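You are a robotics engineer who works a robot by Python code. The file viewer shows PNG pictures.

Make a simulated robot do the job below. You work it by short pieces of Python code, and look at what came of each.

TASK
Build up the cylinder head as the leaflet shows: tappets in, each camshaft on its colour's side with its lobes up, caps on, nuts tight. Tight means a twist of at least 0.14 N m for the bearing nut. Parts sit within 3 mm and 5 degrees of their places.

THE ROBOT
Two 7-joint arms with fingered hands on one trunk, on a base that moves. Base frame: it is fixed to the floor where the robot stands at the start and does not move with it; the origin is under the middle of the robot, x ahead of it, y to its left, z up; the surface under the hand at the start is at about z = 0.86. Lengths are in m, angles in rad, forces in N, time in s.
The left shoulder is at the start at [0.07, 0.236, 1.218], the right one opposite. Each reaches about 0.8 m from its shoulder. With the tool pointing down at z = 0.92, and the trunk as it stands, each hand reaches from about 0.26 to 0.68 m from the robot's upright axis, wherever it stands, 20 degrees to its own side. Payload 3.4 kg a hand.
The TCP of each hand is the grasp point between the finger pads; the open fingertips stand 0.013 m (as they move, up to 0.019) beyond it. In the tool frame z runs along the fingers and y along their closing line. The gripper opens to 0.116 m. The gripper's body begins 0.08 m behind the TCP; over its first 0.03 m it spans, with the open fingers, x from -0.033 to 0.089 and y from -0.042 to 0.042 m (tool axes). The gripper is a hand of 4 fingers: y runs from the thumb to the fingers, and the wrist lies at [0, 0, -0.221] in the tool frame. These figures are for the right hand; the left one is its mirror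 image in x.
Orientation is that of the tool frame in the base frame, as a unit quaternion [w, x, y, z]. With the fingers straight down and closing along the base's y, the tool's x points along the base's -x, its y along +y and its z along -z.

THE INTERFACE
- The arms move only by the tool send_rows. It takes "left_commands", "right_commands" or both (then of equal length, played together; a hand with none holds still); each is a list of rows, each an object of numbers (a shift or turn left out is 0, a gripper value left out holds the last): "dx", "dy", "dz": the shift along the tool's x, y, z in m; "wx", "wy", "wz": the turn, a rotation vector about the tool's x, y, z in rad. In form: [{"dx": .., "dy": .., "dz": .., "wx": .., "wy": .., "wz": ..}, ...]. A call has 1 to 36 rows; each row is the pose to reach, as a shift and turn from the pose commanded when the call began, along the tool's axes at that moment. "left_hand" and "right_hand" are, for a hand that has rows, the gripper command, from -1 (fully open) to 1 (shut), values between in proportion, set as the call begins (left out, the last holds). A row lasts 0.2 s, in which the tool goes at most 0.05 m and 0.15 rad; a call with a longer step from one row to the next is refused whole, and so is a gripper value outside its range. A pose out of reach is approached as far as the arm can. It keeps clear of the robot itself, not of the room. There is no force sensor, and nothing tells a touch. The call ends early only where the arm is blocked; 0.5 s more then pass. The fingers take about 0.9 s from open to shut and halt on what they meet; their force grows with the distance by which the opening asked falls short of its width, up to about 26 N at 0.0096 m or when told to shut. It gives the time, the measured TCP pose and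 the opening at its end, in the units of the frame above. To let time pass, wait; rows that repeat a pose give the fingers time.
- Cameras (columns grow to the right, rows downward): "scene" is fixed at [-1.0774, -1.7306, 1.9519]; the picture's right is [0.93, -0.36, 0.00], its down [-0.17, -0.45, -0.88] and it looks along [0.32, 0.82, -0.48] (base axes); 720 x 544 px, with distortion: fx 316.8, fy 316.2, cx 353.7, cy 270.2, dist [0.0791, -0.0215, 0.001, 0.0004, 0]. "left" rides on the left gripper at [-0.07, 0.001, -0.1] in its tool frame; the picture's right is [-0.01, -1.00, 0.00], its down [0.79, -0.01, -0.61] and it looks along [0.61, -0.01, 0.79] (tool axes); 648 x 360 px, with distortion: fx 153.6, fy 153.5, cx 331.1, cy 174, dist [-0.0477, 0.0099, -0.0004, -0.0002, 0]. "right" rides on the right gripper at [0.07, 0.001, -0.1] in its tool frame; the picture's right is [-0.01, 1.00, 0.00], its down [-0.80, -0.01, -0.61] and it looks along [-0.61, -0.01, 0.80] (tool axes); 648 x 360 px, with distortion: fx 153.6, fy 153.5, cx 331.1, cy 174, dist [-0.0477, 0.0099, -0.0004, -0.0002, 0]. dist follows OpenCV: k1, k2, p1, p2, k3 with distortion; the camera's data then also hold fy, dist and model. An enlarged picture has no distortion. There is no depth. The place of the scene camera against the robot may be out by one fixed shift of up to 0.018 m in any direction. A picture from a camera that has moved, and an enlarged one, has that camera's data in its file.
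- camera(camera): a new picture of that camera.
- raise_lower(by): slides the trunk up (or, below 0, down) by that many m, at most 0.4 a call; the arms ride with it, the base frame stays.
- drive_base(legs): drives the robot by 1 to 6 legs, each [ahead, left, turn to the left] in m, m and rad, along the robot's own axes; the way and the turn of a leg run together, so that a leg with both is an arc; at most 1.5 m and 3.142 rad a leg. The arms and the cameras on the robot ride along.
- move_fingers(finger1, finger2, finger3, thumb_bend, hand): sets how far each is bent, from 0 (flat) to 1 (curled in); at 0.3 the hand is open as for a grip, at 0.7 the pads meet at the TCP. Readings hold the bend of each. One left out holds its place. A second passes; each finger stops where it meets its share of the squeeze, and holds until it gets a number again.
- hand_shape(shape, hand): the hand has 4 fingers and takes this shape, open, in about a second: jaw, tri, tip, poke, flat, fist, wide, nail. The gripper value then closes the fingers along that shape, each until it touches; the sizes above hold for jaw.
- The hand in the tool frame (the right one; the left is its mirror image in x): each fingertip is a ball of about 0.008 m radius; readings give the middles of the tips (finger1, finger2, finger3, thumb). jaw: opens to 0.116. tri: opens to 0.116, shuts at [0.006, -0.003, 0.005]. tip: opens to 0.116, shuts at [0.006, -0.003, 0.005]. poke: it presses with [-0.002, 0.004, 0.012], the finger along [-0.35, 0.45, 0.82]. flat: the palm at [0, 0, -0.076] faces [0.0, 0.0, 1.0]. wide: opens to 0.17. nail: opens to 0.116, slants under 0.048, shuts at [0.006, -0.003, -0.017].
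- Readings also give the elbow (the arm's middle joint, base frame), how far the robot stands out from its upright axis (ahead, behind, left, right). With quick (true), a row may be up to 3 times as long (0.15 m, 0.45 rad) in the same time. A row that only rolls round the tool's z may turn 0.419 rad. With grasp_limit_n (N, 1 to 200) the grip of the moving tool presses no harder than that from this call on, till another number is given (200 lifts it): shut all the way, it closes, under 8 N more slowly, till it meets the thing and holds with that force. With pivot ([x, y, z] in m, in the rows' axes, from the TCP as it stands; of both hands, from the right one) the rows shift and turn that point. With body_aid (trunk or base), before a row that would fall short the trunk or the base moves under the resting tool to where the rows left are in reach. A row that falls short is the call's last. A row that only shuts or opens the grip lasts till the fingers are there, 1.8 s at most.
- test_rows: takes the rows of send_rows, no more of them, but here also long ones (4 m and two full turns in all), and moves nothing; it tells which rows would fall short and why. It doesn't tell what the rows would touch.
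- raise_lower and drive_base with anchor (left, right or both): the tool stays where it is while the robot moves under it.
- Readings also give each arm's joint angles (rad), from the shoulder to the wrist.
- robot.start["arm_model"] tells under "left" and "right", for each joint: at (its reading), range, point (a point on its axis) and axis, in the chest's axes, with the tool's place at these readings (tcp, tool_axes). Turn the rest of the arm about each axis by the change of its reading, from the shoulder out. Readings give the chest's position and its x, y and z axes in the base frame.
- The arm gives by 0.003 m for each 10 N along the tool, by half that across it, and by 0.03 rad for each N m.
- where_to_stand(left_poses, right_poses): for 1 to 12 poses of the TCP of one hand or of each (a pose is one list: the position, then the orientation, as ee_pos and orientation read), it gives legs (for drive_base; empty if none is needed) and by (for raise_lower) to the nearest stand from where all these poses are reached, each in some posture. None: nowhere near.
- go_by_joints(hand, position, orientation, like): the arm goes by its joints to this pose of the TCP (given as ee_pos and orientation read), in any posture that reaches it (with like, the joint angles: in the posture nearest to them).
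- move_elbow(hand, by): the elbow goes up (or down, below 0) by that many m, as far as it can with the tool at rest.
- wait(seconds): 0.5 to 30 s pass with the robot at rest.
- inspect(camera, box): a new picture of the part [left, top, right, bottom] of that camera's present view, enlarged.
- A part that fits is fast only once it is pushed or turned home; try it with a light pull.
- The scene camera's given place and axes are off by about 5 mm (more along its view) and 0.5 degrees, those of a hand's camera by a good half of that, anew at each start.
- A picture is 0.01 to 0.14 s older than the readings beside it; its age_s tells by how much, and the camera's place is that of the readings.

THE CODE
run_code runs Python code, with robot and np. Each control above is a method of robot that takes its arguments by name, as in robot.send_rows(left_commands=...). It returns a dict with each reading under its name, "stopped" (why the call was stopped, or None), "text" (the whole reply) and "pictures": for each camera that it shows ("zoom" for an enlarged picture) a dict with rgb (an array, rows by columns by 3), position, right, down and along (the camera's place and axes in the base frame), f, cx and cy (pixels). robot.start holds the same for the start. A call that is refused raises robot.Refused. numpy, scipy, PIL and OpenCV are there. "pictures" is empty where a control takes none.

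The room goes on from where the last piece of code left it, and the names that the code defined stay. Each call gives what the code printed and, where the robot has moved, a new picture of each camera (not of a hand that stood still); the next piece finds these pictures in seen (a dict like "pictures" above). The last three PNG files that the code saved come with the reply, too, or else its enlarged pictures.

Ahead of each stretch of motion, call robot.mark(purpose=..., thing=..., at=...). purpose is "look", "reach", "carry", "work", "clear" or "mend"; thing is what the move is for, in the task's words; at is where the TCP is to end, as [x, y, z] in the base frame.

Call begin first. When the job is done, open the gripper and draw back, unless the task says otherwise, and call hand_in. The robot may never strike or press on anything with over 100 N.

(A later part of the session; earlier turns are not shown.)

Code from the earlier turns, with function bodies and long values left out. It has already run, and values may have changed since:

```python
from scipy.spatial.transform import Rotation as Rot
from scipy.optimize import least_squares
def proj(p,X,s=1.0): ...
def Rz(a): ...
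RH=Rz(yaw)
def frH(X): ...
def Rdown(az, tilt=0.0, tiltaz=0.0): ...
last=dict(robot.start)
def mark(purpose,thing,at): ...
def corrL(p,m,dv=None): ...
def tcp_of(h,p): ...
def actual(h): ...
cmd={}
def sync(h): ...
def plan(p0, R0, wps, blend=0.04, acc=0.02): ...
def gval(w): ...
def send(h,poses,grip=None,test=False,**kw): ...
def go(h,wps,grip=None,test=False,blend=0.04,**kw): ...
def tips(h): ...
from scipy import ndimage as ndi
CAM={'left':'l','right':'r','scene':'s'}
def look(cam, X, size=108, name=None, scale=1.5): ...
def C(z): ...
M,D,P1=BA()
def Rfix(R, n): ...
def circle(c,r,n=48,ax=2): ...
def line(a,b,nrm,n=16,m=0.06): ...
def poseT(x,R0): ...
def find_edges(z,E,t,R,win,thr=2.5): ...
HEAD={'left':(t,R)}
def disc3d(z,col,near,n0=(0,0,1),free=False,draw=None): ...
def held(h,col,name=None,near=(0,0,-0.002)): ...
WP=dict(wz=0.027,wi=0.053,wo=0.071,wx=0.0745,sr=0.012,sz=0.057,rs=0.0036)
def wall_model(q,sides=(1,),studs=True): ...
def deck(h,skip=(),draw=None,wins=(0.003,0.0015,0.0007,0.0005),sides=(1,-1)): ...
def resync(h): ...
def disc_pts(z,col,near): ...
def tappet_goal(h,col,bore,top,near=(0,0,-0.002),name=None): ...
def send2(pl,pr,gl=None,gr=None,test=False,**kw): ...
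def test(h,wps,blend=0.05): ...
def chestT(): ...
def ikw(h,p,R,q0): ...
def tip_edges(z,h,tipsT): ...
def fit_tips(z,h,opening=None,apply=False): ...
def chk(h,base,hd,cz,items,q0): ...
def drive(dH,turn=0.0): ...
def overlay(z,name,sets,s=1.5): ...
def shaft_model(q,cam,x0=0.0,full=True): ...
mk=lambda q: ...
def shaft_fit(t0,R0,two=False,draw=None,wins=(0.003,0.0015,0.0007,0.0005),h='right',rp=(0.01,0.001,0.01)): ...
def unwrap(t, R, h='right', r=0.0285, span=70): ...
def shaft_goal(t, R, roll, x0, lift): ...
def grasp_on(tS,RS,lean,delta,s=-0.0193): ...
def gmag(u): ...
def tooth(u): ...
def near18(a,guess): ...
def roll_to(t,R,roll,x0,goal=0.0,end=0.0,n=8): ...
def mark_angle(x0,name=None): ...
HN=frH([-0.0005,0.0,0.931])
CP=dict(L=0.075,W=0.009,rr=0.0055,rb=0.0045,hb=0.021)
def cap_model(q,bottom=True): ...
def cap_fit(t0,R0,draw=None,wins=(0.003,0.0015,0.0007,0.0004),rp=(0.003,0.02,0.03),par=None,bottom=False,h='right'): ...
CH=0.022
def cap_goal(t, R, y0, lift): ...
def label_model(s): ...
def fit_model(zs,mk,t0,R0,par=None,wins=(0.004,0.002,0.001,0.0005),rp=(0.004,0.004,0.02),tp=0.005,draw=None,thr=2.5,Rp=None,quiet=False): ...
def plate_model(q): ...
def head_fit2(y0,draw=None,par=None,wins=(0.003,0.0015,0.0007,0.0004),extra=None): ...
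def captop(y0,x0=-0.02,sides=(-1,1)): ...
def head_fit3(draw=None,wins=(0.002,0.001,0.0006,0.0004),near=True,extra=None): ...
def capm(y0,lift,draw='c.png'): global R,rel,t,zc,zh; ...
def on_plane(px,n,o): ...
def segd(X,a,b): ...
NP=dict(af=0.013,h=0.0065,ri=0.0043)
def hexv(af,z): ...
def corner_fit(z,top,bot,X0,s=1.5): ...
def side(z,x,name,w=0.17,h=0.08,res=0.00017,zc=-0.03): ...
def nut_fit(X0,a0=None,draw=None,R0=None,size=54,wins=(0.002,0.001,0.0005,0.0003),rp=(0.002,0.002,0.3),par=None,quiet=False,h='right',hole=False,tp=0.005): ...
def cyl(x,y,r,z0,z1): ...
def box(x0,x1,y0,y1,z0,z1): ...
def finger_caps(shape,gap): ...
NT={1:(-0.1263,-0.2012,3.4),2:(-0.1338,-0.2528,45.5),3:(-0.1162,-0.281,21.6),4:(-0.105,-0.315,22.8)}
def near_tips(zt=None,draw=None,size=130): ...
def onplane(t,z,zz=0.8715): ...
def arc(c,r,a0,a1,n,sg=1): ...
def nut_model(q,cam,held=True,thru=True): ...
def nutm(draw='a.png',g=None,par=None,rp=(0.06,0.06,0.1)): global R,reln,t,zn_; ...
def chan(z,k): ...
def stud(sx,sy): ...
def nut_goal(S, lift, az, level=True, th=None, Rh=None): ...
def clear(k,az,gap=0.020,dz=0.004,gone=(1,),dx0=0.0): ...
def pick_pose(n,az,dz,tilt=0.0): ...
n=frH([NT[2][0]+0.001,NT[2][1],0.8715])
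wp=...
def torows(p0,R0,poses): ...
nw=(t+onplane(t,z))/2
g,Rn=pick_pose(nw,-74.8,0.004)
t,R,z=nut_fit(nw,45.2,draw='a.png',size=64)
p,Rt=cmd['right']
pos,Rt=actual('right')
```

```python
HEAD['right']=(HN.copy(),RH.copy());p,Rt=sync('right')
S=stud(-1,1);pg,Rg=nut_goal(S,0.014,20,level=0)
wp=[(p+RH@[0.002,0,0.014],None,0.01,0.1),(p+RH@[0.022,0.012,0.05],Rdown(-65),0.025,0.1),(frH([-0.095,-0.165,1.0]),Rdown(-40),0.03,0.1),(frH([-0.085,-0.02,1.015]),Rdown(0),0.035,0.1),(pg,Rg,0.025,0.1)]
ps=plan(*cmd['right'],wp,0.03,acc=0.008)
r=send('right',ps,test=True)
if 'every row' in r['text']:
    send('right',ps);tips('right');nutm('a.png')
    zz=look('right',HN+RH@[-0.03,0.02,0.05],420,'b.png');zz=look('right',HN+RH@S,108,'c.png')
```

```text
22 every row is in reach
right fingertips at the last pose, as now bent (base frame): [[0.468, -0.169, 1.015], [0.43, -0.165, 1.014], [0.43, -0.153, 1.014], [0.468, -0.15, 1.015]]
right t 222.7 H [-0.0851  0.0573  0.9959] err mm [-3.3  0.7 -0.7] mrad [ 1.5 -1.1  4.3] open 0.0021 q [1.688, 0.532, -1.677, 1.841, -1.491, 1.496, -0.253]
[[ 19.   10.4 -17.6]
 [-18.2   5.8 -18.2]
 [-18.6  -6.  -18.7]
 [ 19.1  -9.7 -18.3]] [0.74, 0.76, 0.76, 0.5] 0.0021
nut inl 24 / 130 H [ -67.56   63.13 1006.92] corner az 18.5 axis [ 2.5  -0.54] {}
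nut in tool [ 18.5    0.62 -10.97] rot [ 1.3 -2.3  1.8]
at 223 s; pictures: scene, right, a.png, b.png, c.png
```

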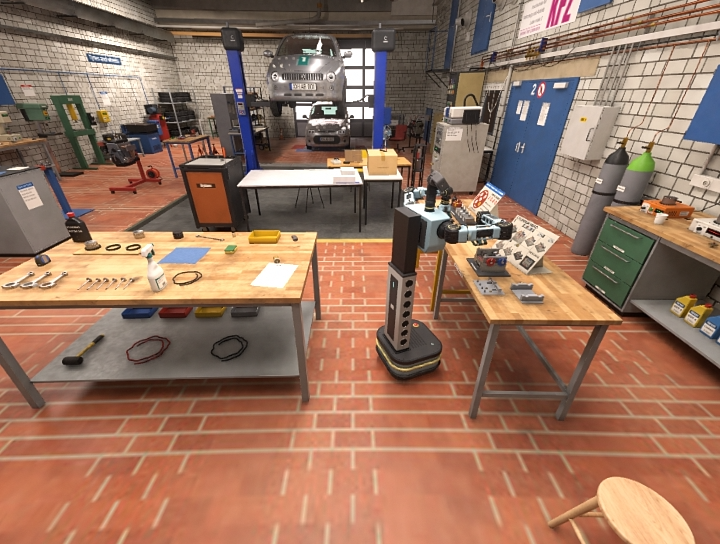

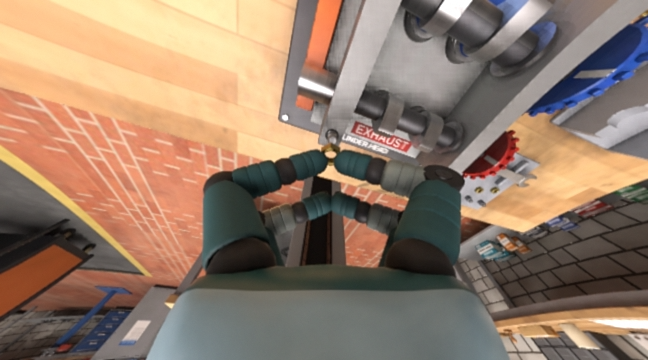

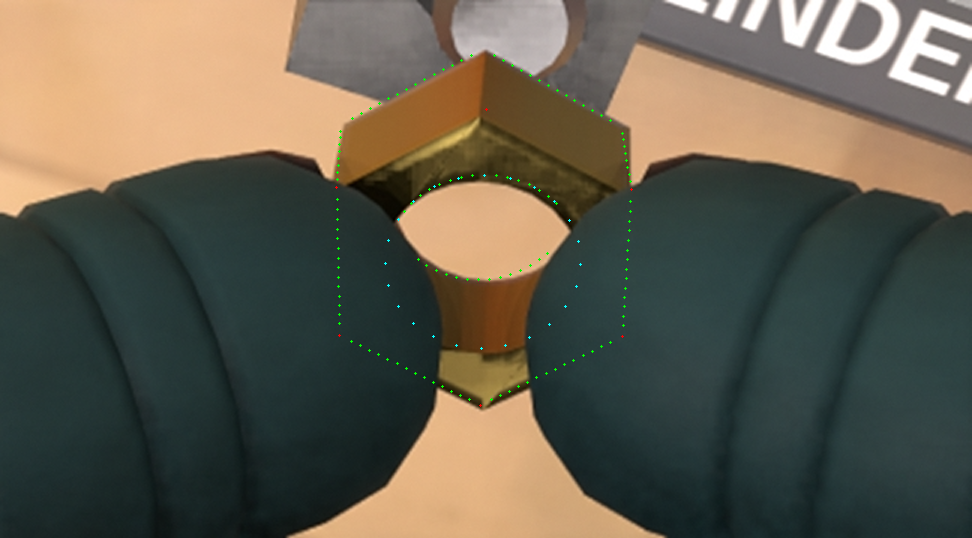

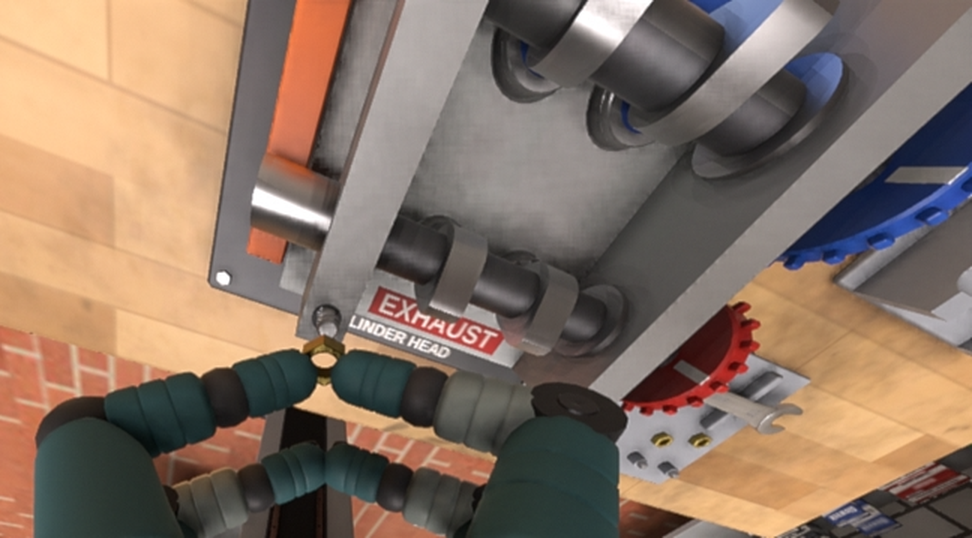

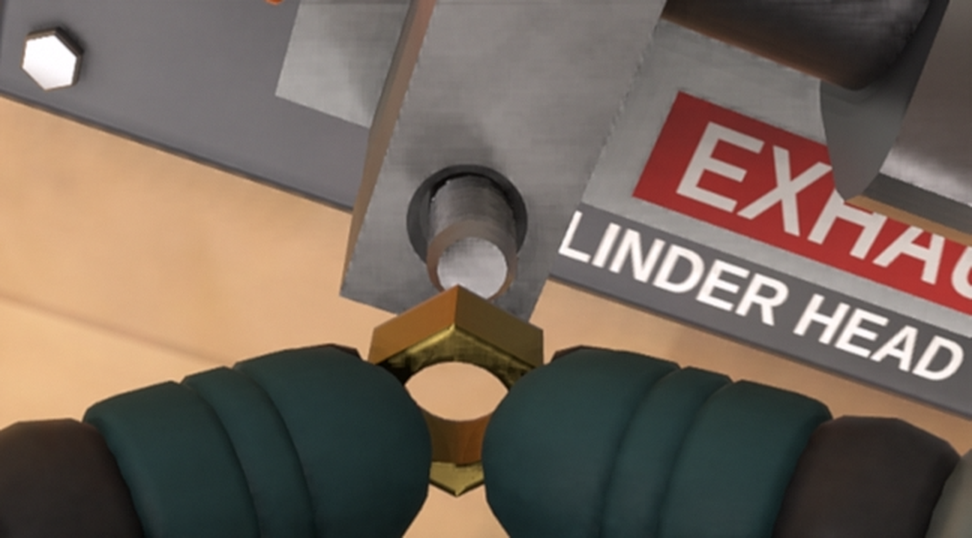

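```python
def hand_caps():
    T=np.array(last['right_fingertips']);out=[];nail=last['right_shape']=='nail' and T[:,2].mean()<-0.008
    for t_ in T:
        s=np.sign(t_[1]) if abs(t_[1])>0.003 else 1
        a=t_+[0,0.001,0];b=a+([0,s*0.0165,-0.0105] if nail else [0,s*0.0112,-0.016]);c=a+([0,s*0.046,-0.026] if nail else [0,s*0.029,-0.044]);d=np.array([t_[0],s*0.027,-0.082])
        out+=[(a,b,0.0088),(b,c,0.0115),(c,d,0.014)]
    return out
def occluded(z,W,nut=None):
    if z['cam']!='right': return np.zeros(len(W),bool)
    pos,Rt=tcp_of('right',z);o=Rt.T@(C(z)['position']-pos);Wt=(W-pos)@Rt;D=Wt-o;L=np.linalg.norm(D,axis=1);D=D/L[:,None];occ=D[:,0]/np.maximum(D[:,2],1e-6)<-2.4
    for a,b,r in hand_caps()+([(nut,nut+[0,0,0.005],0.0082)] if nut is not None else []):
        for u in np.linspace(0,1,8):
            c=a+(b-a)*u-o;s=D@c;occ|=(np.linalg.norm(c-s[:,None]*D,axis=1)<r)&(s<L-0.004)
    return occ
OCC=dict(on=False,nut=None)
def find_edges(z,E,t,R,win,thr=2.5):
    p=C(z);out=[];Hh,Ww=z['rgb'].shape[:2];off=0
    for X,N,k in E:
        W=X@R.T+t;uv=proj(p,W);tang=np.gradient(uv,axis=0);n=np.stack([tang[:,1],-tang[:,0]],1);n/=np.linalg.norm(n,axis=1)[:,None]+1e-9
        dn=proj(p,W+0.001*N@R.T)-uv;sg=(dn*n).sum(1);n*=np.sign(sg)[:,None]
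        ppm=p['f']/((W-p['position'])@p['along']);oc=occluded(z,W,OCC['nut']) if OCC['on'] else np.zeros(len(W),bool)
        if k=='mag' and 'rgbf' not in z: z['rgbf']=ndi.gaussian_filter(np.sqrt(z['rgb'].astype(float)*128),(0.8,0.8,0))
        for i in range(len(X)):
            if oc[i] or ppm[i]<0: continue
            w=max(2.5,win*ppm[i])
            if w>200: continue
            s=np.arange(-w-1,w+1.01,0.25);q=uv[i]+s[:,None]*n[i]
            if q.min()<2 or q[:,0].max()>Ww-3 or q[:,1].max()>Hh-3: continue
            if chan(z,'teal')[int(uv[i,1]),int(uv[i,0])]: continue
            s2=s[2:-2]
            if k=='mag':
                v=np.stack([ndi.map_coordinates(z['rgbf'][...,c],[q[:,1],q[:,0]],order=1) for c in range(3)],1);d=v[4:]-v[:-4];g=np.sqrt(d.mean(1)**2+2*(d[:,0]-d[:,2])**2)
            else:
                v=ndi.map_coordinates(chan(z,k),[q[:,1],q[:,0]],order=1);g=(v[4:]-v[:-4])
            if k=='abs': g=np.abs(g)
            j=np.argmax(g*np.exp(-0.5*(s2/w)**2))
            if g[j]<thr or j in(0,len(g)-1): continue
            a,b=max(0,j-4),min(len(g),j+5);ww=np.clip(g[a:b]-0.6*g[j],0,None)
            out.append((off+i,*(uv[i]+(ww@s2[a:b]/ww.sum())*n[i]),*n[i],ppm[i]))
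        off+=len(X)
    return np.array(out).reshape(-1,6)
_nm1=nut_model
def nut_model(q,cam,**k):
    E=[(a,b,'mag') for a,b,c in _nm1(q,cam,**k)];T=hexv(q['af'],0)
    for i in range(6):
        n=(T[i]+T[i+1])/2;n/=np.linalg.norm(n)
        if (cam-T[i])@n>0: E.append((*line(T[i],T[i+1],n,10,0.08),'mag'))
    return E
CAPO={1:[0.0,0.0002],-1:[0.0001,0.0001]};HASNUT=set()
def top_model(skipstud=()):
    z=WP['wz']+CH;L,W=CP['L'],CP['W'];E=[]
    for sy in(1,-1):
        x0,y0=CAPO[sy][0],sy*0.062+CAPO[sy][1]
        for s in(1,-1):
            E+=[(*line([x0-L,y0+s*W,z],[x0+L,y0+s*W,z],[0,s,0],50,0.01),'mag'),(*line([x0+s*L,y0-W,z],[x0+s*L,y0+W,z],[s,0,0],12,0.08),'mag')]
            if (s,sy) not in skipstud: E.append((*circle(stud(s,sy),WP['rs'],30),'mag'))
    return E+label_model(1)+label_model(-1)
def head_fit4(S,draw=None,wins=(0.003,0.0015,0.0007,0.0004),nut=None,skipstud=(),quiet=False):
    t_,R_=HEAD['right'];pos,Rt=actual('right');Sw=t_+R_@S
    zs=[look('right',Sw+Rt@[0.04,0,0.01],400),look('right',Sw+Rt@[0.004,0,0.008],108)]
    for sx,sy in((1,1),(1,-1),(-1,1),(-1,-1)):
        X=t_+R_@stud(sx,sy)
        if np.linalg.norm(X-Sw)>0.01:
            pc=robot.camera(camera='right')['pictures']['right'];u,v=proj(corrL(pc,M[CAM['right']]),X)[0]
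            if 30<u<618 and 15<v<260 and (X-pc['position'])@pc['along']>0.03 and not occluded(zs[0],X[None])[0]: zs.append(look('right',X,140))
    OCC.update(on=True,nut=nut)
    try: t_,R_,q=fit_model(zs,lambda q:top_model(skipstud),t_,RH,None,wins=wins,rp=(0.003,0.003,0.005),draw=draw,quiet=quiet)
    finally: OCC.update(on=False,nut=None)
    HEAD['right']=(t_,R_);return zs
def nut_off(S):
    th,Rh=HEAD['right'];b=Rh.T@(t-R[:,2]*NP['h']-th)-S;pos,Rt=actual('right')
    print('nut underside off stud tip mm (H)',np.round(b*1000,2),'(tool)',np.round(Rt.T@Rh@b*1000,2),'tilt deg',np.round(np.degrees((Rh.T@R[:,2])[:2]),1));return b
nutm('a.png');nutm('a.png')
zs=head_fit4(S,'b.png',nut=reln[0],wins=(0.005,0.003,0.0015,0.0007,0.0004));zs=head_fit4(S,'b.png',nut=reln[0],wins=(0.001,0.0005,0.0004));nut_off(S)
th,Rh=HEAD['right'];overlay(zs[1],'c.png',[(np.vstack([e[0] for e in top_model()])@Rh.T+th,(0,255,0))])
```

```text
nut inl 88 / 150 H [ -67.23   63.39 1008.11] corner az 19.9 axis [-0.42  2.46] {}
nut in tool [ 18.91   0.49 -12.16] rot [-2.5 -0.5  0.3]
nut inl 88 / 150 H [ -67.13   63.38 1008.29] corner az 19.9 axis [-0.47  2.48] {}
nut in tool [ 18.99   0.53 -12.34] rot [-2.6 -0.5  0.3]
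fit n 259 inl 186 med 0.109 H [ -0.43   0.99 931.79] rot [-0.16  0.01  0.11] {}
fit n 258 inl 193 med 0.104 H [ -0.43   0.95 931.78] rot [-0.17 -0.02  0.12] {}
nut underside off stud tip mm (H) [-2.5   0.09 13.92] (tool) [ -2.28  -0.99 -13.92] tilt deg [-0.4  2.3]
at 223 s; pictures: a.png, b.png, c.png
```

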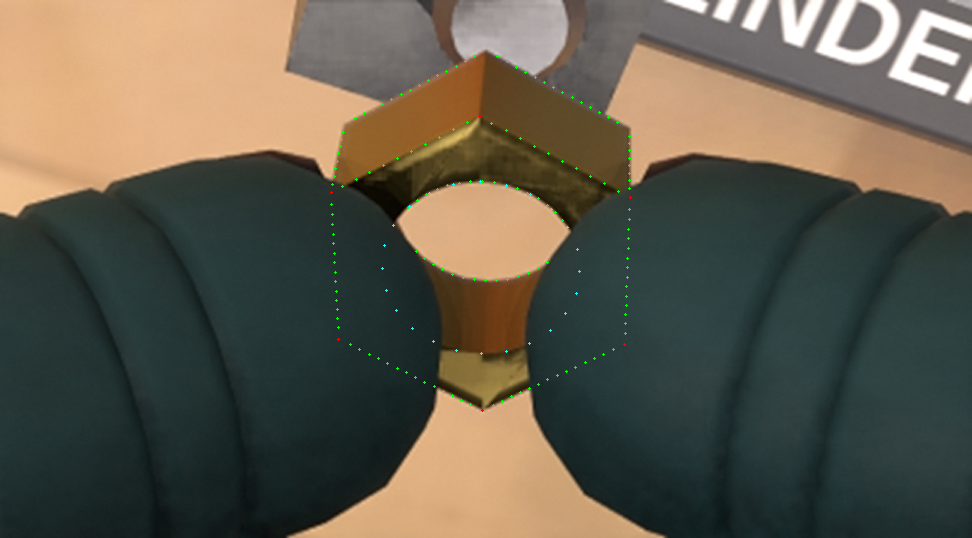

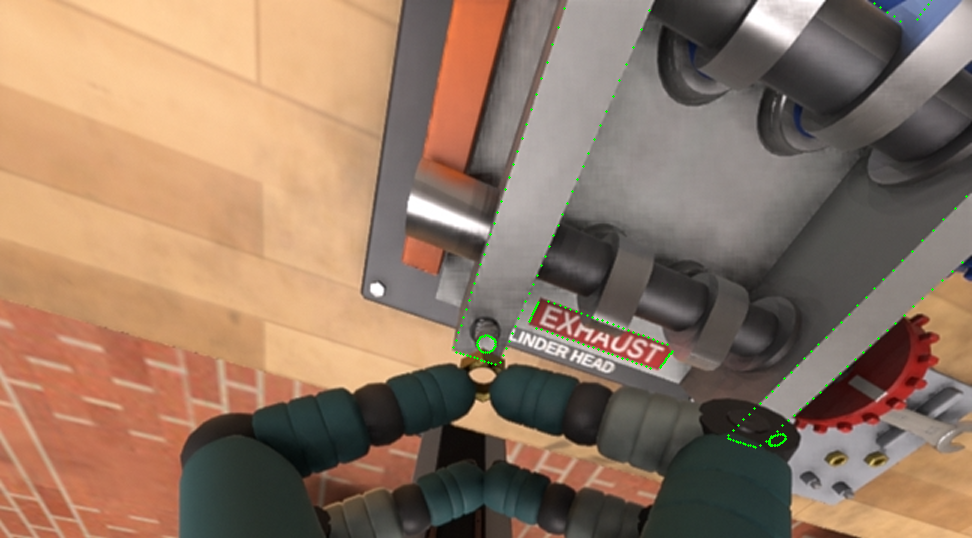

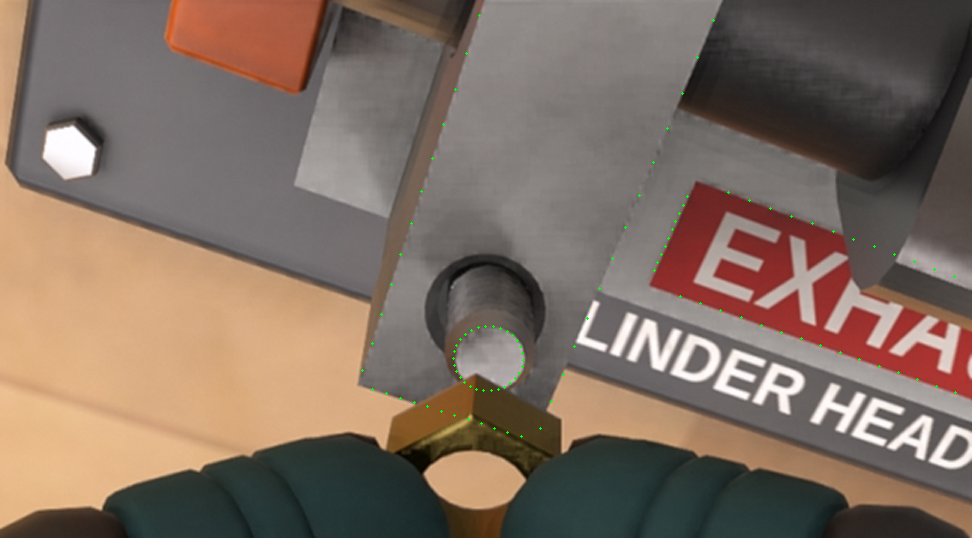

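```python
sync('right');pg,Rg=nut_goal(S,0.002,20,level=0)
send('right',[(pg+[0,0,dz],Rg) for dz in(0.008,0.003,0)])
nutm('a.png');zs=head_fit4(S,None,nut=reln[0]);b=nut_off(S)
th,Rh=HEAD['right'];overlay(zn_,'a.png',[(circle(S,WP['rs'],40)[0]@Rh.T+th,(0,255,0)),(circle([0,0,-NP['h']],NP['ri'],40)[0]@R.T+t,(255,0,0))])
z1=look('scene',th+Rh@S,26,'b.png',1.3)
```

```text
right t 224.4 H [-0.0825  0.0583  0.9854] err mm [0.2 1.  1.3] mrad [ 0.5 -1.1  1.9] open 0.0021 q [1.669, 0.531, -1.693, 1.833, -1.511, 1.48, -0.258]
nut inl 89 / 150 H [-64.4   64.48 998.01] corner az 19.9 axis [-0.79  3.19] {}
nut in tool [ 19.11   0.46 -12.61] rot [-3.1 -0.4  0.4]
fit n 195 inl 138 med 0.089 H [ -0.11   2.52 932.83] rot [-0.12 -0.08  0.16] {}
nut underside off stud tip mm (H) [ 0.05 -0.35  2.62] (tool) [-0.07  0.35 -2.62] tilt deg [-0.7  3.1]
at 224 s; pictures: scene, right, a.png, b.png
```

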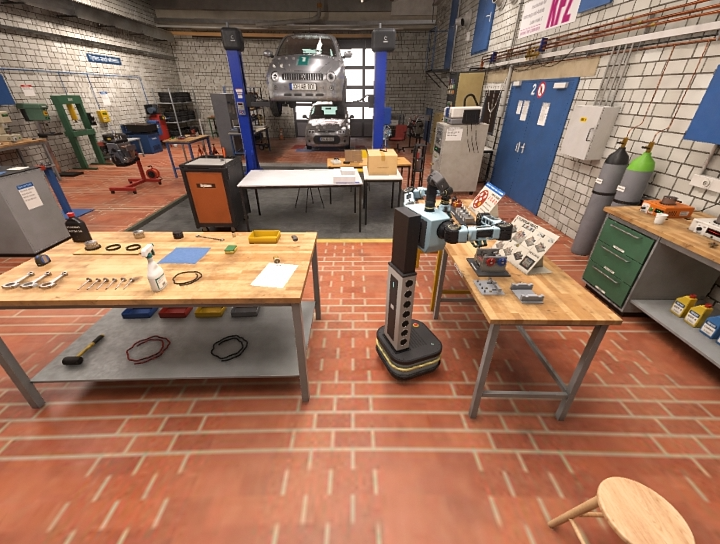

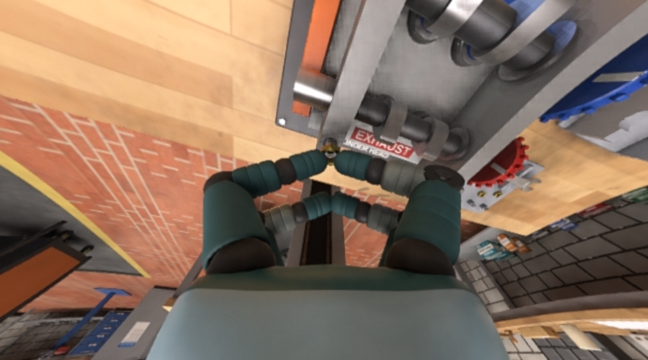

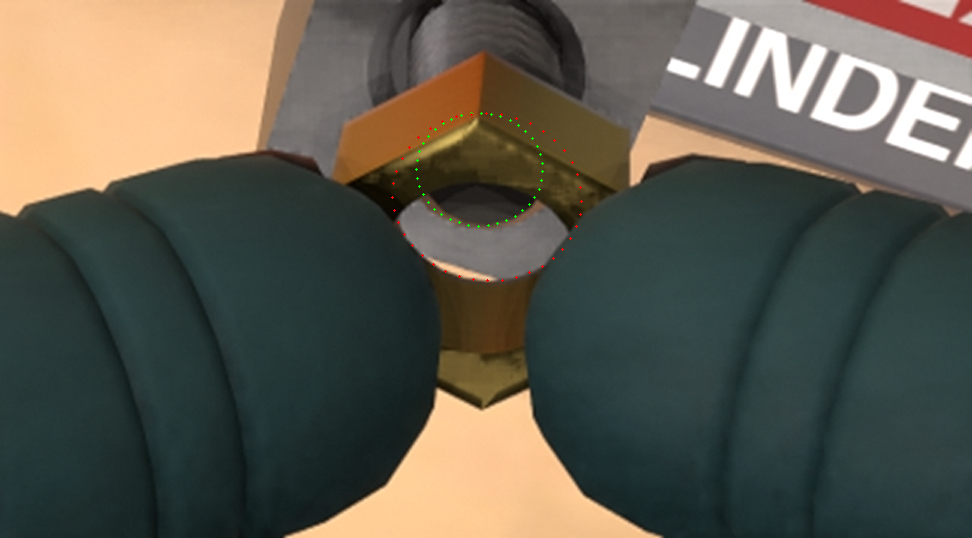

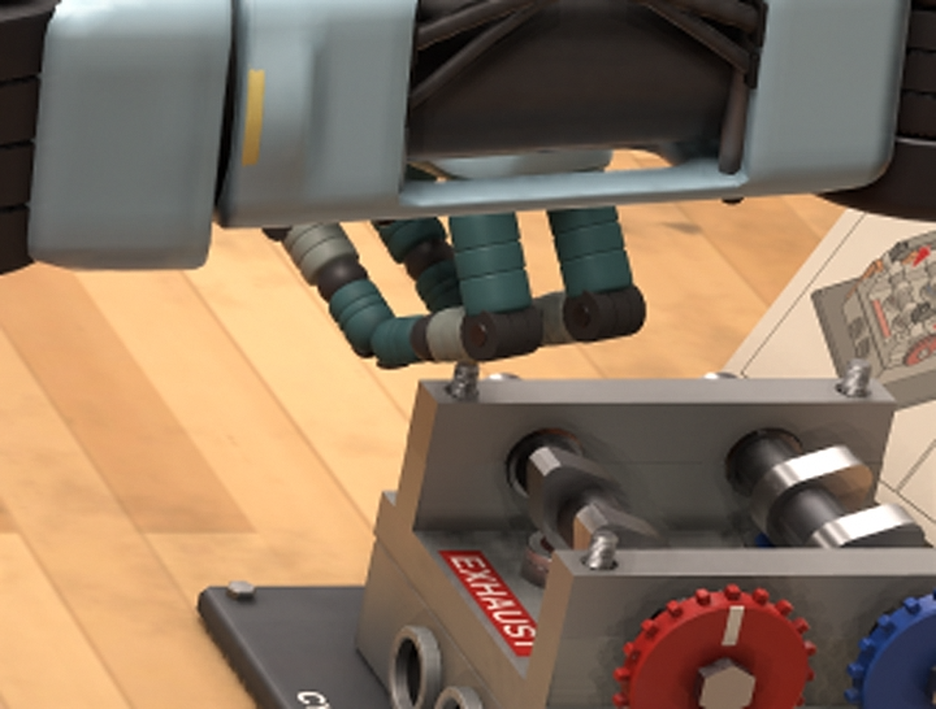

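```python
sync('right');pg,Rg=nut_goal(S,-0.0028,20,level=0)
send('right',[(pg+[0,0,dz],Rg) for dz in(0.0035,0.0017,0)]);tips('right')
nutm('a.png');zs=head_fit4(S,None,nut=reln[0]);b=nut_off(S)
th,Rh=HEAD['right'];overlay(zn_,'a.png',[(circle(S,WP['rs'],40)[0]@Rh.T+th,(0,255,0)),(circle([0,0,-NP['h']],NP['ri'],40)[0]@R.T+t,(255,0,0))])
```

```text
right t 225.4 H [-0.0825  0.0585  0.9777] err mm [ 0.  -0.2 -2.3] mrad [-0.   0.   0.2] open 0.0021 q [1.658, 0.529, -1.7, 1.831, -1.522, 1.47, -0.258]
[[ 19.   10.4 -17.6]
 [-18.2   5.8 -18.2]
 [-18.6  -6.  -18.7]
 [ 19.1  -9.7 -18.3]] [0.74, 0.76, 0.76, 0.5] 0.0021
nut inl 78 / 150 H [-64.47  64.65 990.24] corner az 19.7 axis [-0.91  3.23] {}
nut in tool [ 19.08   0.44 -12.53] rot [-3.2 -0.3  0.5]
fit n 195 inl 154 med 0.083 H [ -0.26   2.47 930.98] rot [-0.29  0.01  0.24] {}
nut underside off stud tip mm (H) [ 0.14 -0.19 -3.22] (tool) [0.06 0.23 3.22] tilt deg [-0.9  2.9]
at 225 s; pictures: scene, right, a.png
```

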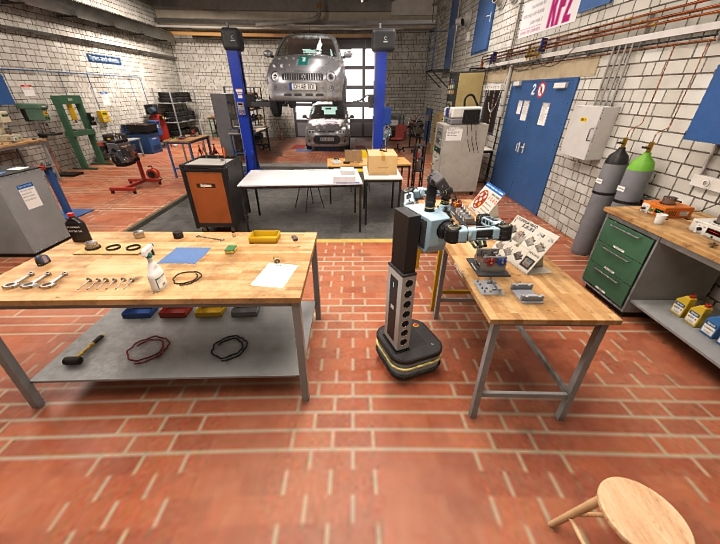

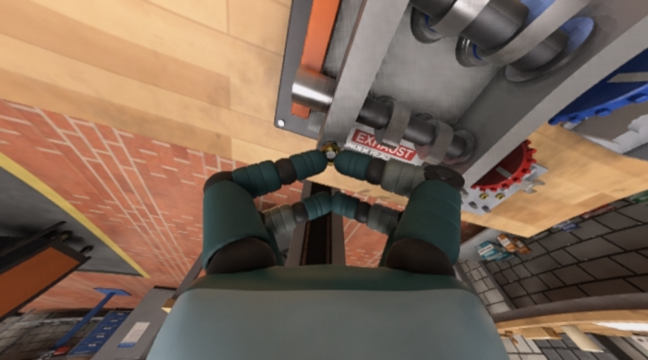

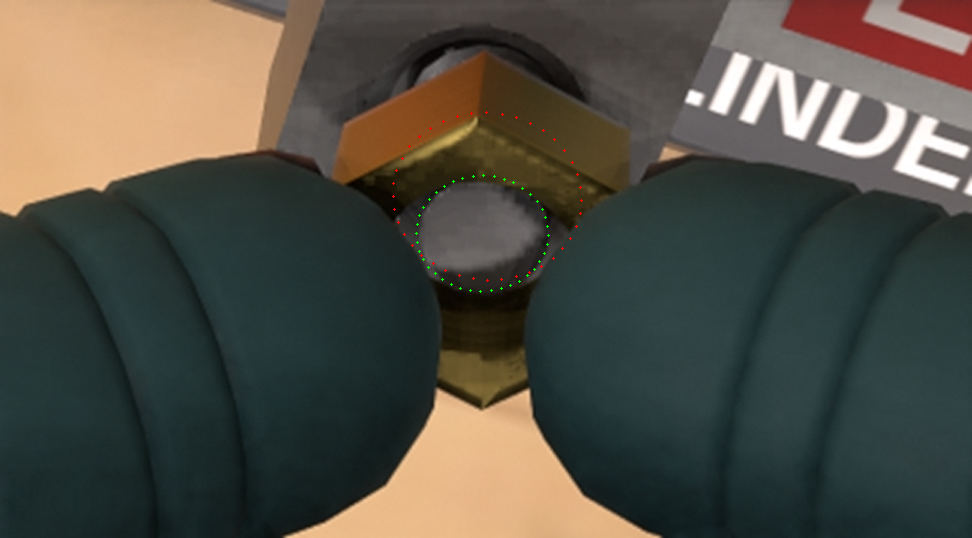

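```python
sync('right');pg,Rg=nut_goal(S,-0.0072,20,level=0)
send('right',[(pg+[0,0,dz],Rg) for dz in(0.0026,0.0012,0)]);tips('right')
nutm('a.png');zs=head_fit4(S,None,nut=reln[0]);b=nut_off(S)
th,Rh=HEAD['right'];overlay(zn_,'a.png',[(circle(S,WP['rs'],40)[0]@Rh.T+th,(0,255,0)),(circle([0,0,-NP['h']],NP['ri'],40)[0]@R.T+t,(255,0,0))])
```

```text
right t 226.1 H [-0.0823  0.0575  0.9767] err mm [ 0.4 -1.1  3. ] mrad [-4.8 -0.9 -2.2] open 0.002 q [1.656, 0.52, -1.703, 1.822, -1.524, 1.473, -0.257]
[[ 19.   10.4 -17.6]
 [-18.2   5.8 -18.2]
 [-18.6  -6.  -18.7]
 [ 18.9  -9.1 -18. ]] [0.74, 0.76, 0.76, 0.5] 0.002
nut inl 81 / 150 H [-64.07  63.33 988.99] corner az 20.1 axis [-0.26  0.09] {}
nut in tool [ 19.07   0.87 -12.31] rot [ 0.4  0.4 -0. ]
fit n 192 inl 149 med 0.081 H [  0.3    1.46 931.88] rot [-0.25  0.05  0.18] {}
nut underside off stud tip mm (H) [-0.18 -0.16 -5.47] (tool) [-0.23  0.06  5.47] tilt deg [-0.3 -0.2]
at 226 s; pictures: scene, a.png
```

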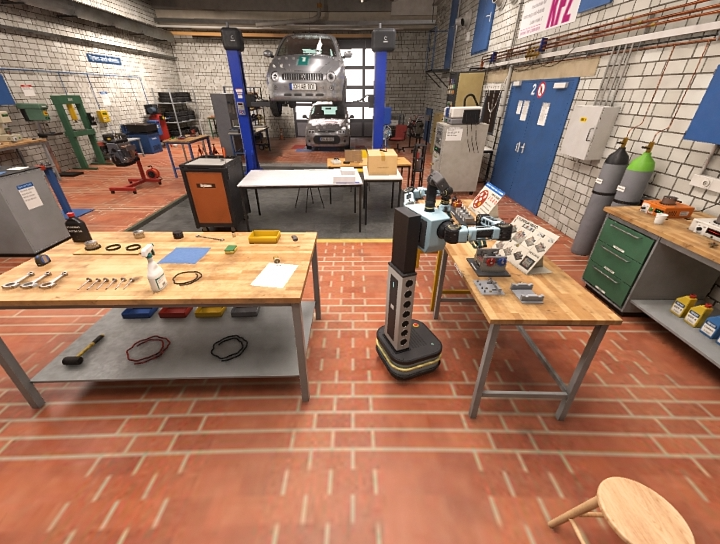

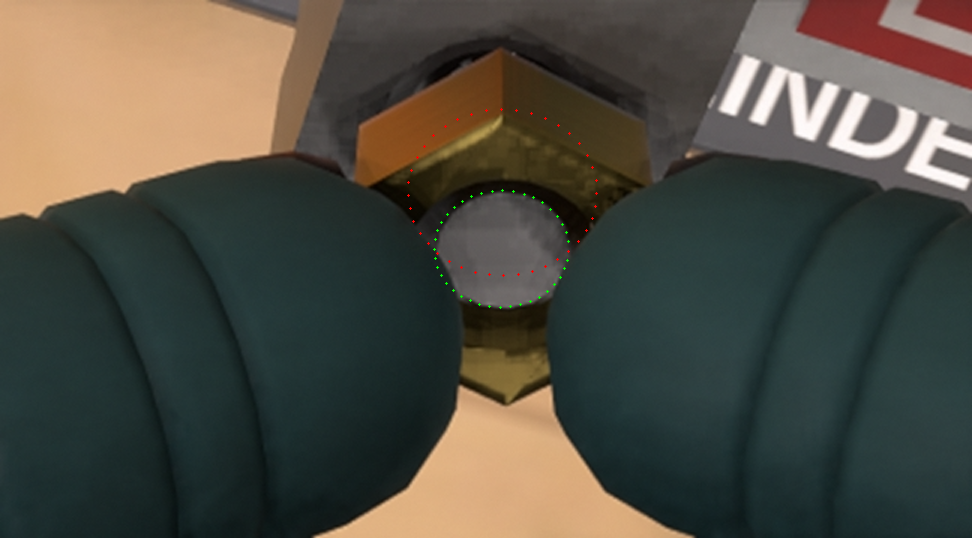

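```python
PIV=np.array([0.0191,0.0004,0.0])
def roll_poses(ang,dz=0.0,step=0.3,piv=None,ease=True):
    # turn clockwise (seen from above) by ang about the upright through the pinch; dz = sink
    p0,R0=cmd['right'];c=p0+R0@(PIV if piv is None else piv);n=max(1,int(np.ceil(abs(ang)/step+ (1 if ease else 0))))
    w=np.ones(n)
    if ease and n>2: w[0]=w[-1]=0.5
    f=np.cumsum(w)/w.sum()
    return [(c+Rz(-ang*u)@(p0-c)-[0,0,dz*u],Rz(-ang*u)@R0) for u in f]
def nut_on(S,a=None,draw='a.png',d0=None):
    # nut on its stud: fit its depth and turn only
    global t,R,zn_
    th,Rh=HEAD['right'];pos,Rt=actual('right');z=look('right',th+Rh@S,64);zn_=z;cam=C(z)['position'];best=None
    for a_ in([a] if a is not None else range(0,60,10)):
      for d_ in([d0] if d0 is not None else(0.006,0.008,0.010)):
        x=np.array([np.radians(a_),d_])
        def pose(x): return th+Rh@(S+[0,0,NP['h']-x[1]]),Rh@Rz(x[0])
        for win in(0.0012,0.0006,0.0003):
            t_,R_=pose(x);E=nut_model(NP,R_.T@(cam-t_),thru=False);e=find_edges(z,E,t_,R_,win,4);X=np.vstack([k[0] for k in E])
            if len(e)<8: break
            def f(y):
                t_,R_=pose(y[:2]);return np.r_[((proj(C(z),X[e[:,0].astype(int)]@R_.T+t_+Rh@[y[2],y[3],0])-e[:,1:3])*e[:,3:5]).sum(1)/e[:,5],y[2:]*1.5]
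            s=least_squares(f,np.r_[x,0,0],loss='cauchy',f_scale=win/5,x_scale=[0.1,0.001,0.001,0.001]);x=s.x[:2]
        else:
            sc=(np.abs(s.fun)<0.0001).sum()
            if best is None or sc>best[0]: best=(sc,s.x,X)
    sc,x,X=best;t,R=pose(x);t=t+Rh@[x[2],x[3],0]
    print('nut on stud: inl',sc,'corner az',round(np.degrees(x[0])%60,1),'depth',round(x[1]*1000,2),'dxy',np.round(x[2:]*1000,2),'| nut in tool',np.round(Rt.T@(t-pos)*1000,2),'hand az',round(np.degrees(np.arctan2(*(Rh.T@Rt[:,0])[1::-1])),2))
    if draw: overlay(z,draw,[(X@R.T+t,(0,255,0)),(circle(S,WP['rs'],40)[0]@Rh.T+th,(0,255,255))])
    return np.degrees(x[0]),x[1]
nut_on(S,20,d0=0.0055)
ps=roll_poses(3.05,0.0003)
r=send('right',ps,test=True)
if 'every row' in r['text']:
    mark('work','bearing nut',ps[-1][0])
    try: send('right',ps)
    except robot.Refused as e: print('refused',e);send('right',ps,quick=True)
    tips('right');zs=head_fit4(S,'b.png',nut=reln[0]);nut_on(S)
```

```text
nut on stud: inl 64 corner az 20.0 depth 5.55 dxy [-0.24 -0.14] | nut in tool [ 19.06   0.83 -12.23] hand az 19.93
12 every row is in reach
right fingertips at the last pose, as now bent (base frame): [[0.47, -0.151, 0.993], [0.508, -0.152, 0.993], [0.509, -0.164, 0.993], [0.472, -0.17, 0.993]]
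refused row 2 steps farther than a row can; nothing moved
right t 228.9 H [-0.0467  0.07    0.9754] err mm [ 0.5 -2.6  1.9] mrad [-3.9  1.6  1.7] open 0.0025 q [1.669, 0.463, -1.747, 1.651, -1.492, 1.431, 2.669]
[[ 19.   10.4 -17.6]
 [-18.2   5.8 -18.2]
 [-18.6  -6.  -18.7]
 [ 18.9  -9.1 -18. ]] [0.74, 0.76, 0.76, 0.5] 0.0025
fit n 419 inl 297 med 0.095 H [ -1.29   0.08 930.98] rot [ 0.25 -0.09 -0.01] {}
nut on stud: inl 64 corner az 24.3 depth 5.05 dxy [0.02 0.26] | nut in tool [ 20.29   0.93 -13.51] hand az -154.41
at 229 s; pictures: scene, right, b.png, a.png
```

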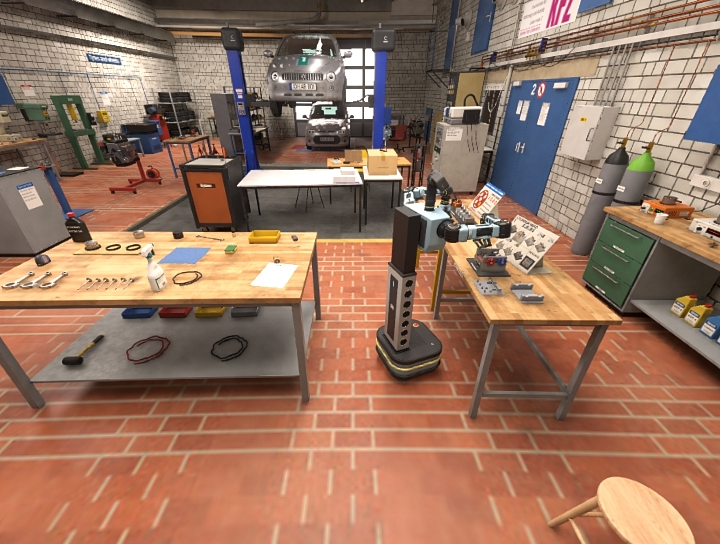

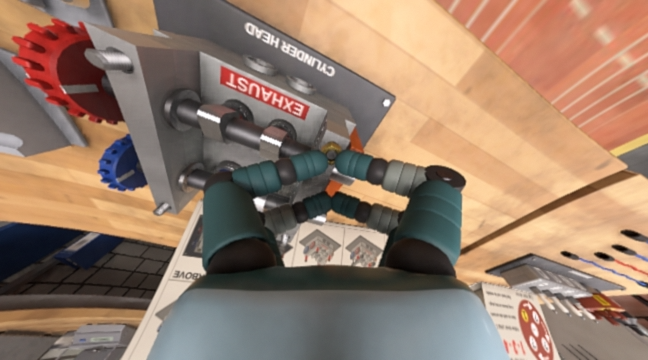

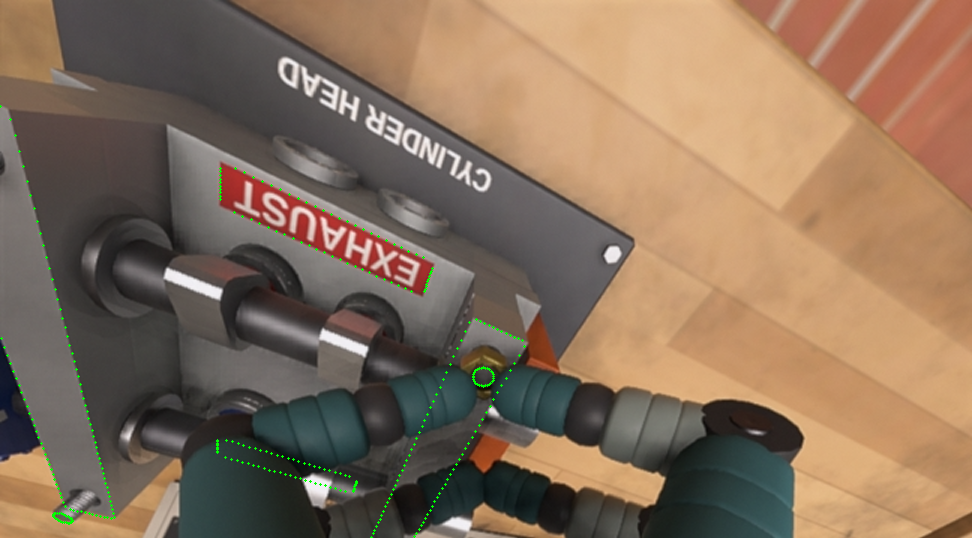

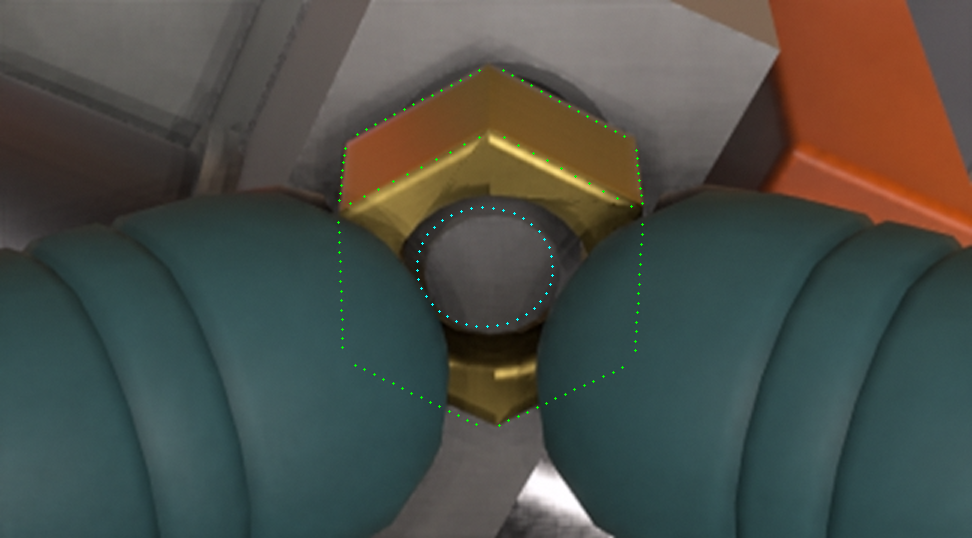

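```python
TIP=np.array([0.0187,0.0007,-0.0176]);ZC=WP['wz']+CH
def Rt_(az,tilt): return Rdown(az)@Rot.from_rotvec([0,np.radians(tilt),0]).as_matrix()
def arc_poses(c0,c1,az0,az1,t0,t1,step=0.42,hold=0):
    n=int(np.ceil(abs(np.radians(az1-az0))/step+1));w=np.ones(n)
    if n>2: w[0]=w[-1]=0.5
    f=np.r_[np.zeros(hold),np.cumsum(w)/w.sum()];out=[]
    for u in f:
        R_=Rt_(az0+(az1-az0)*u,t0+(t1-t0)*u);out.append((c0+(c1-c0)*u-R_@TIP,R_))
    return out
def pinch_off(S):
    th,Rh=HEAD['right'];pos,Rt=actual('right');o=Rh.T@(pos+Rt@TIP-th)-[S[0],S[1],ZC];print('pinch off stud axis / above cap mm',np.round(o*1000,2));return o
o=pinch_off(S)
p0,R0=cmd['right'];az0=np.degrees(np.arctan2(*(RH.T@R0[:,0])[1::-1]));c0=p0+R0@TIP;print(az0)
c1=c0+[0,0,0.0096-(o[2]-0.0015)]
ps=arc_poses(c0,c1,az0,144.3,0,-5.3,hold=1)
r=send('right',ps,test=True)
if 'every row' in r['text']:
    send('right',ps,grip=gval(0.021),quick=True);tips('right')
    zs=head_fit4(S,'b.png');nut_on(S);o=pinch_off(S)
```

```text
pinch off stud axis / above cap mm [ 1.57  0.75 15.58]
-154.51444375342848
15 every row is in reach
right fingertips at the last pose, as now bent (base frame): [[0.479, -0.155, 0.988], [0.496, -0.189, 0.992], [0.486, -0.195, 0.992], [0.463, -0.165, 0.989]]
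right t 232.5 H [-0.0489  0.0505  0.9724] err mm [-0.6 -2.3  1.6] mrad [-5.   1.8  0. ] open 0.0217 q [1.663, 0.499, -1.726, 1.744, -1.585, 1.508, -2.475]
[[ 18.8  18.7 -17.6]
 [-19.3  18.7 -17.4]
 [-19.1 -17.  -17. ]
 [ 20.  -18.6 -17.2]] [0.68, 0.68, 0.68, 0.48] 0.0217
fit n 270 inl 190 med 0.112 H [ -2.85   1.22 931.47] rot [-0.21  0.08  0.07] {}
nut on stud: inl 100 corner az 25.7 depth 5.51 dxy [ 0.02 -0.07] | nut in tool [ 20.37  -0.11 -18.26] hand az 144.24
pinch off stud axis / above cap mm [ 1.89 -0.42 10.53]
at 233 s; pictures: scene, right, b.png, a.png
```

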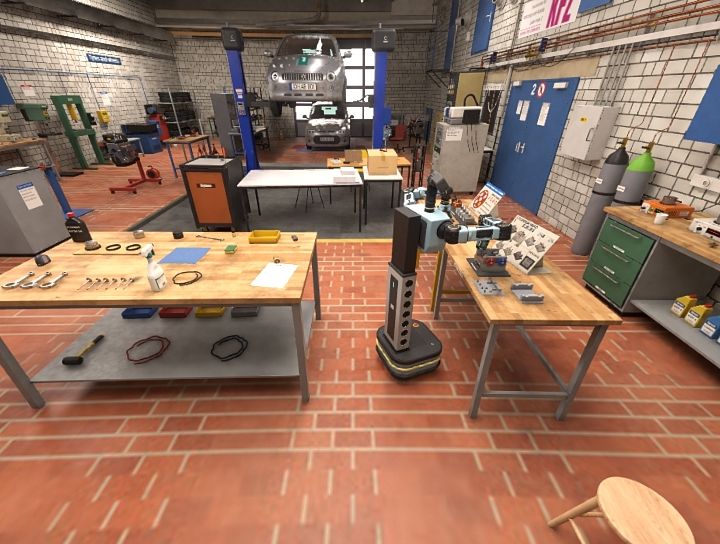

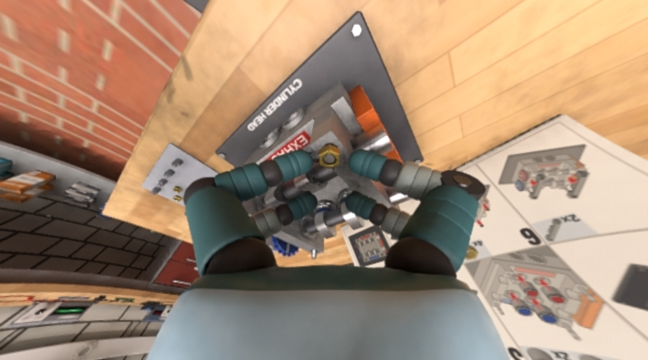

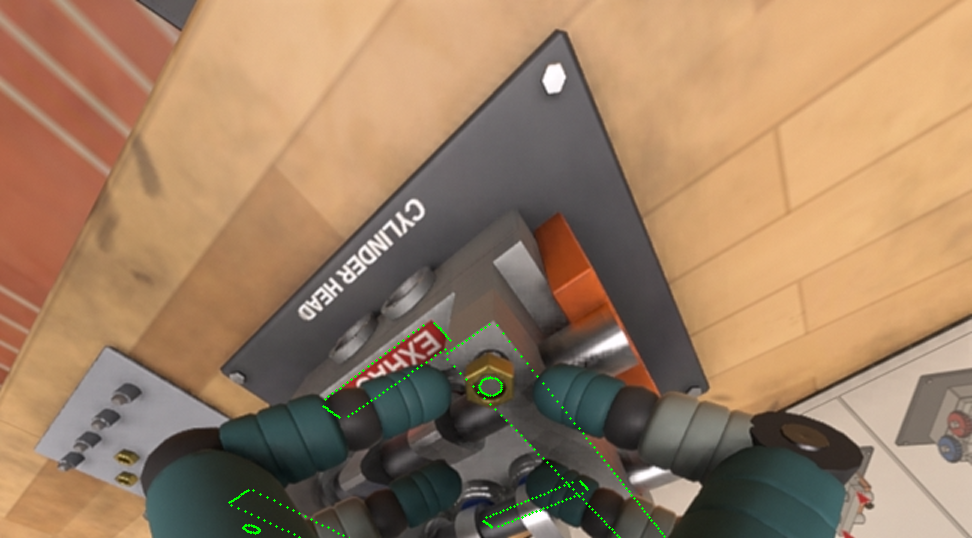

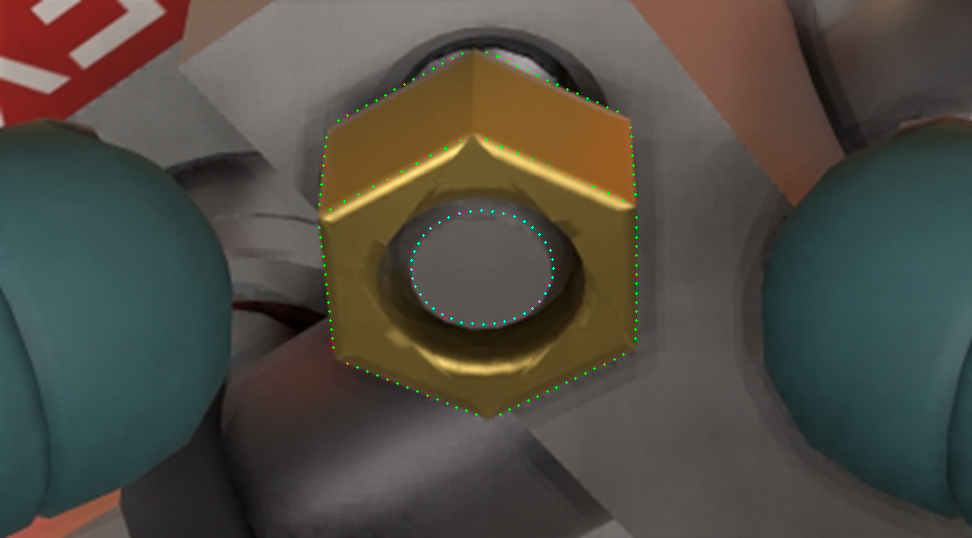

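```python
def caz(): 
    return np.degrees(np.arctan2(*(RH.T@cmd['right'][1][:,0])[1::-1]))
p0,R0=cmd['right'];c0=p0+R0@TIP;c1=c0-RH@(o-[0,0,0.0096])
ps=arc_poses(c1,c1,145.5,-168,-5.3,-5.3,step=0.4,hold=3)
r=send('right',ps,test=True)
if 'every row' in r['text']:
    mark('work','bearing nut',ps[-1][0])
    send('right',ps,grip=1.0,grasp_limit_n=8,quick=True);tips('right')
    zs=head_fit4(S,'b.png');nut_on(S);o=pinch_off(S)
```

```text
18 every row is in reach
right fingertips at the last pose, as now bent (base frame): [[0.472, -0.141, 0.987], [0.509, -0.147, 0.991], [0.504, -0.184, 0.99], [0.466, -0.178, 0.987]]
right t 236.7 H [-0.0461  0.0672  0.9701] err mm [ 0.2 -1.9  0.3] mrad [-3.5  2.3 -5.8] open 0.0063 q [1.742, 0.482, -1.826, 1.745, -1.541, 1.361, 2.988]
[[ 19.   10.3 -18.9]
 [-18.8   6.3 -18.5]
 [-18.6  -5.7 -18.4]
 [ 19.  -11.5 -17.9]] [0.74, 0.76, 0.77, 0.48] 0.0063
fit n 359 inl 278 med 0.092 H [ -2.48   0.96 930.09] rot [ 0.05 -0.2   0.  ] {}
nut on stud: inl 58 corner az 11.1 depth 7.32 dxy [0.78 0.18] | nut in tool [ 18.76  -0.09 -17.03] hand az -168.31
pinch off stud axis / above cap mm [0.63 0.96 9.8 ]
at 237 s; pictures: scene, right, b.png, a.png
```

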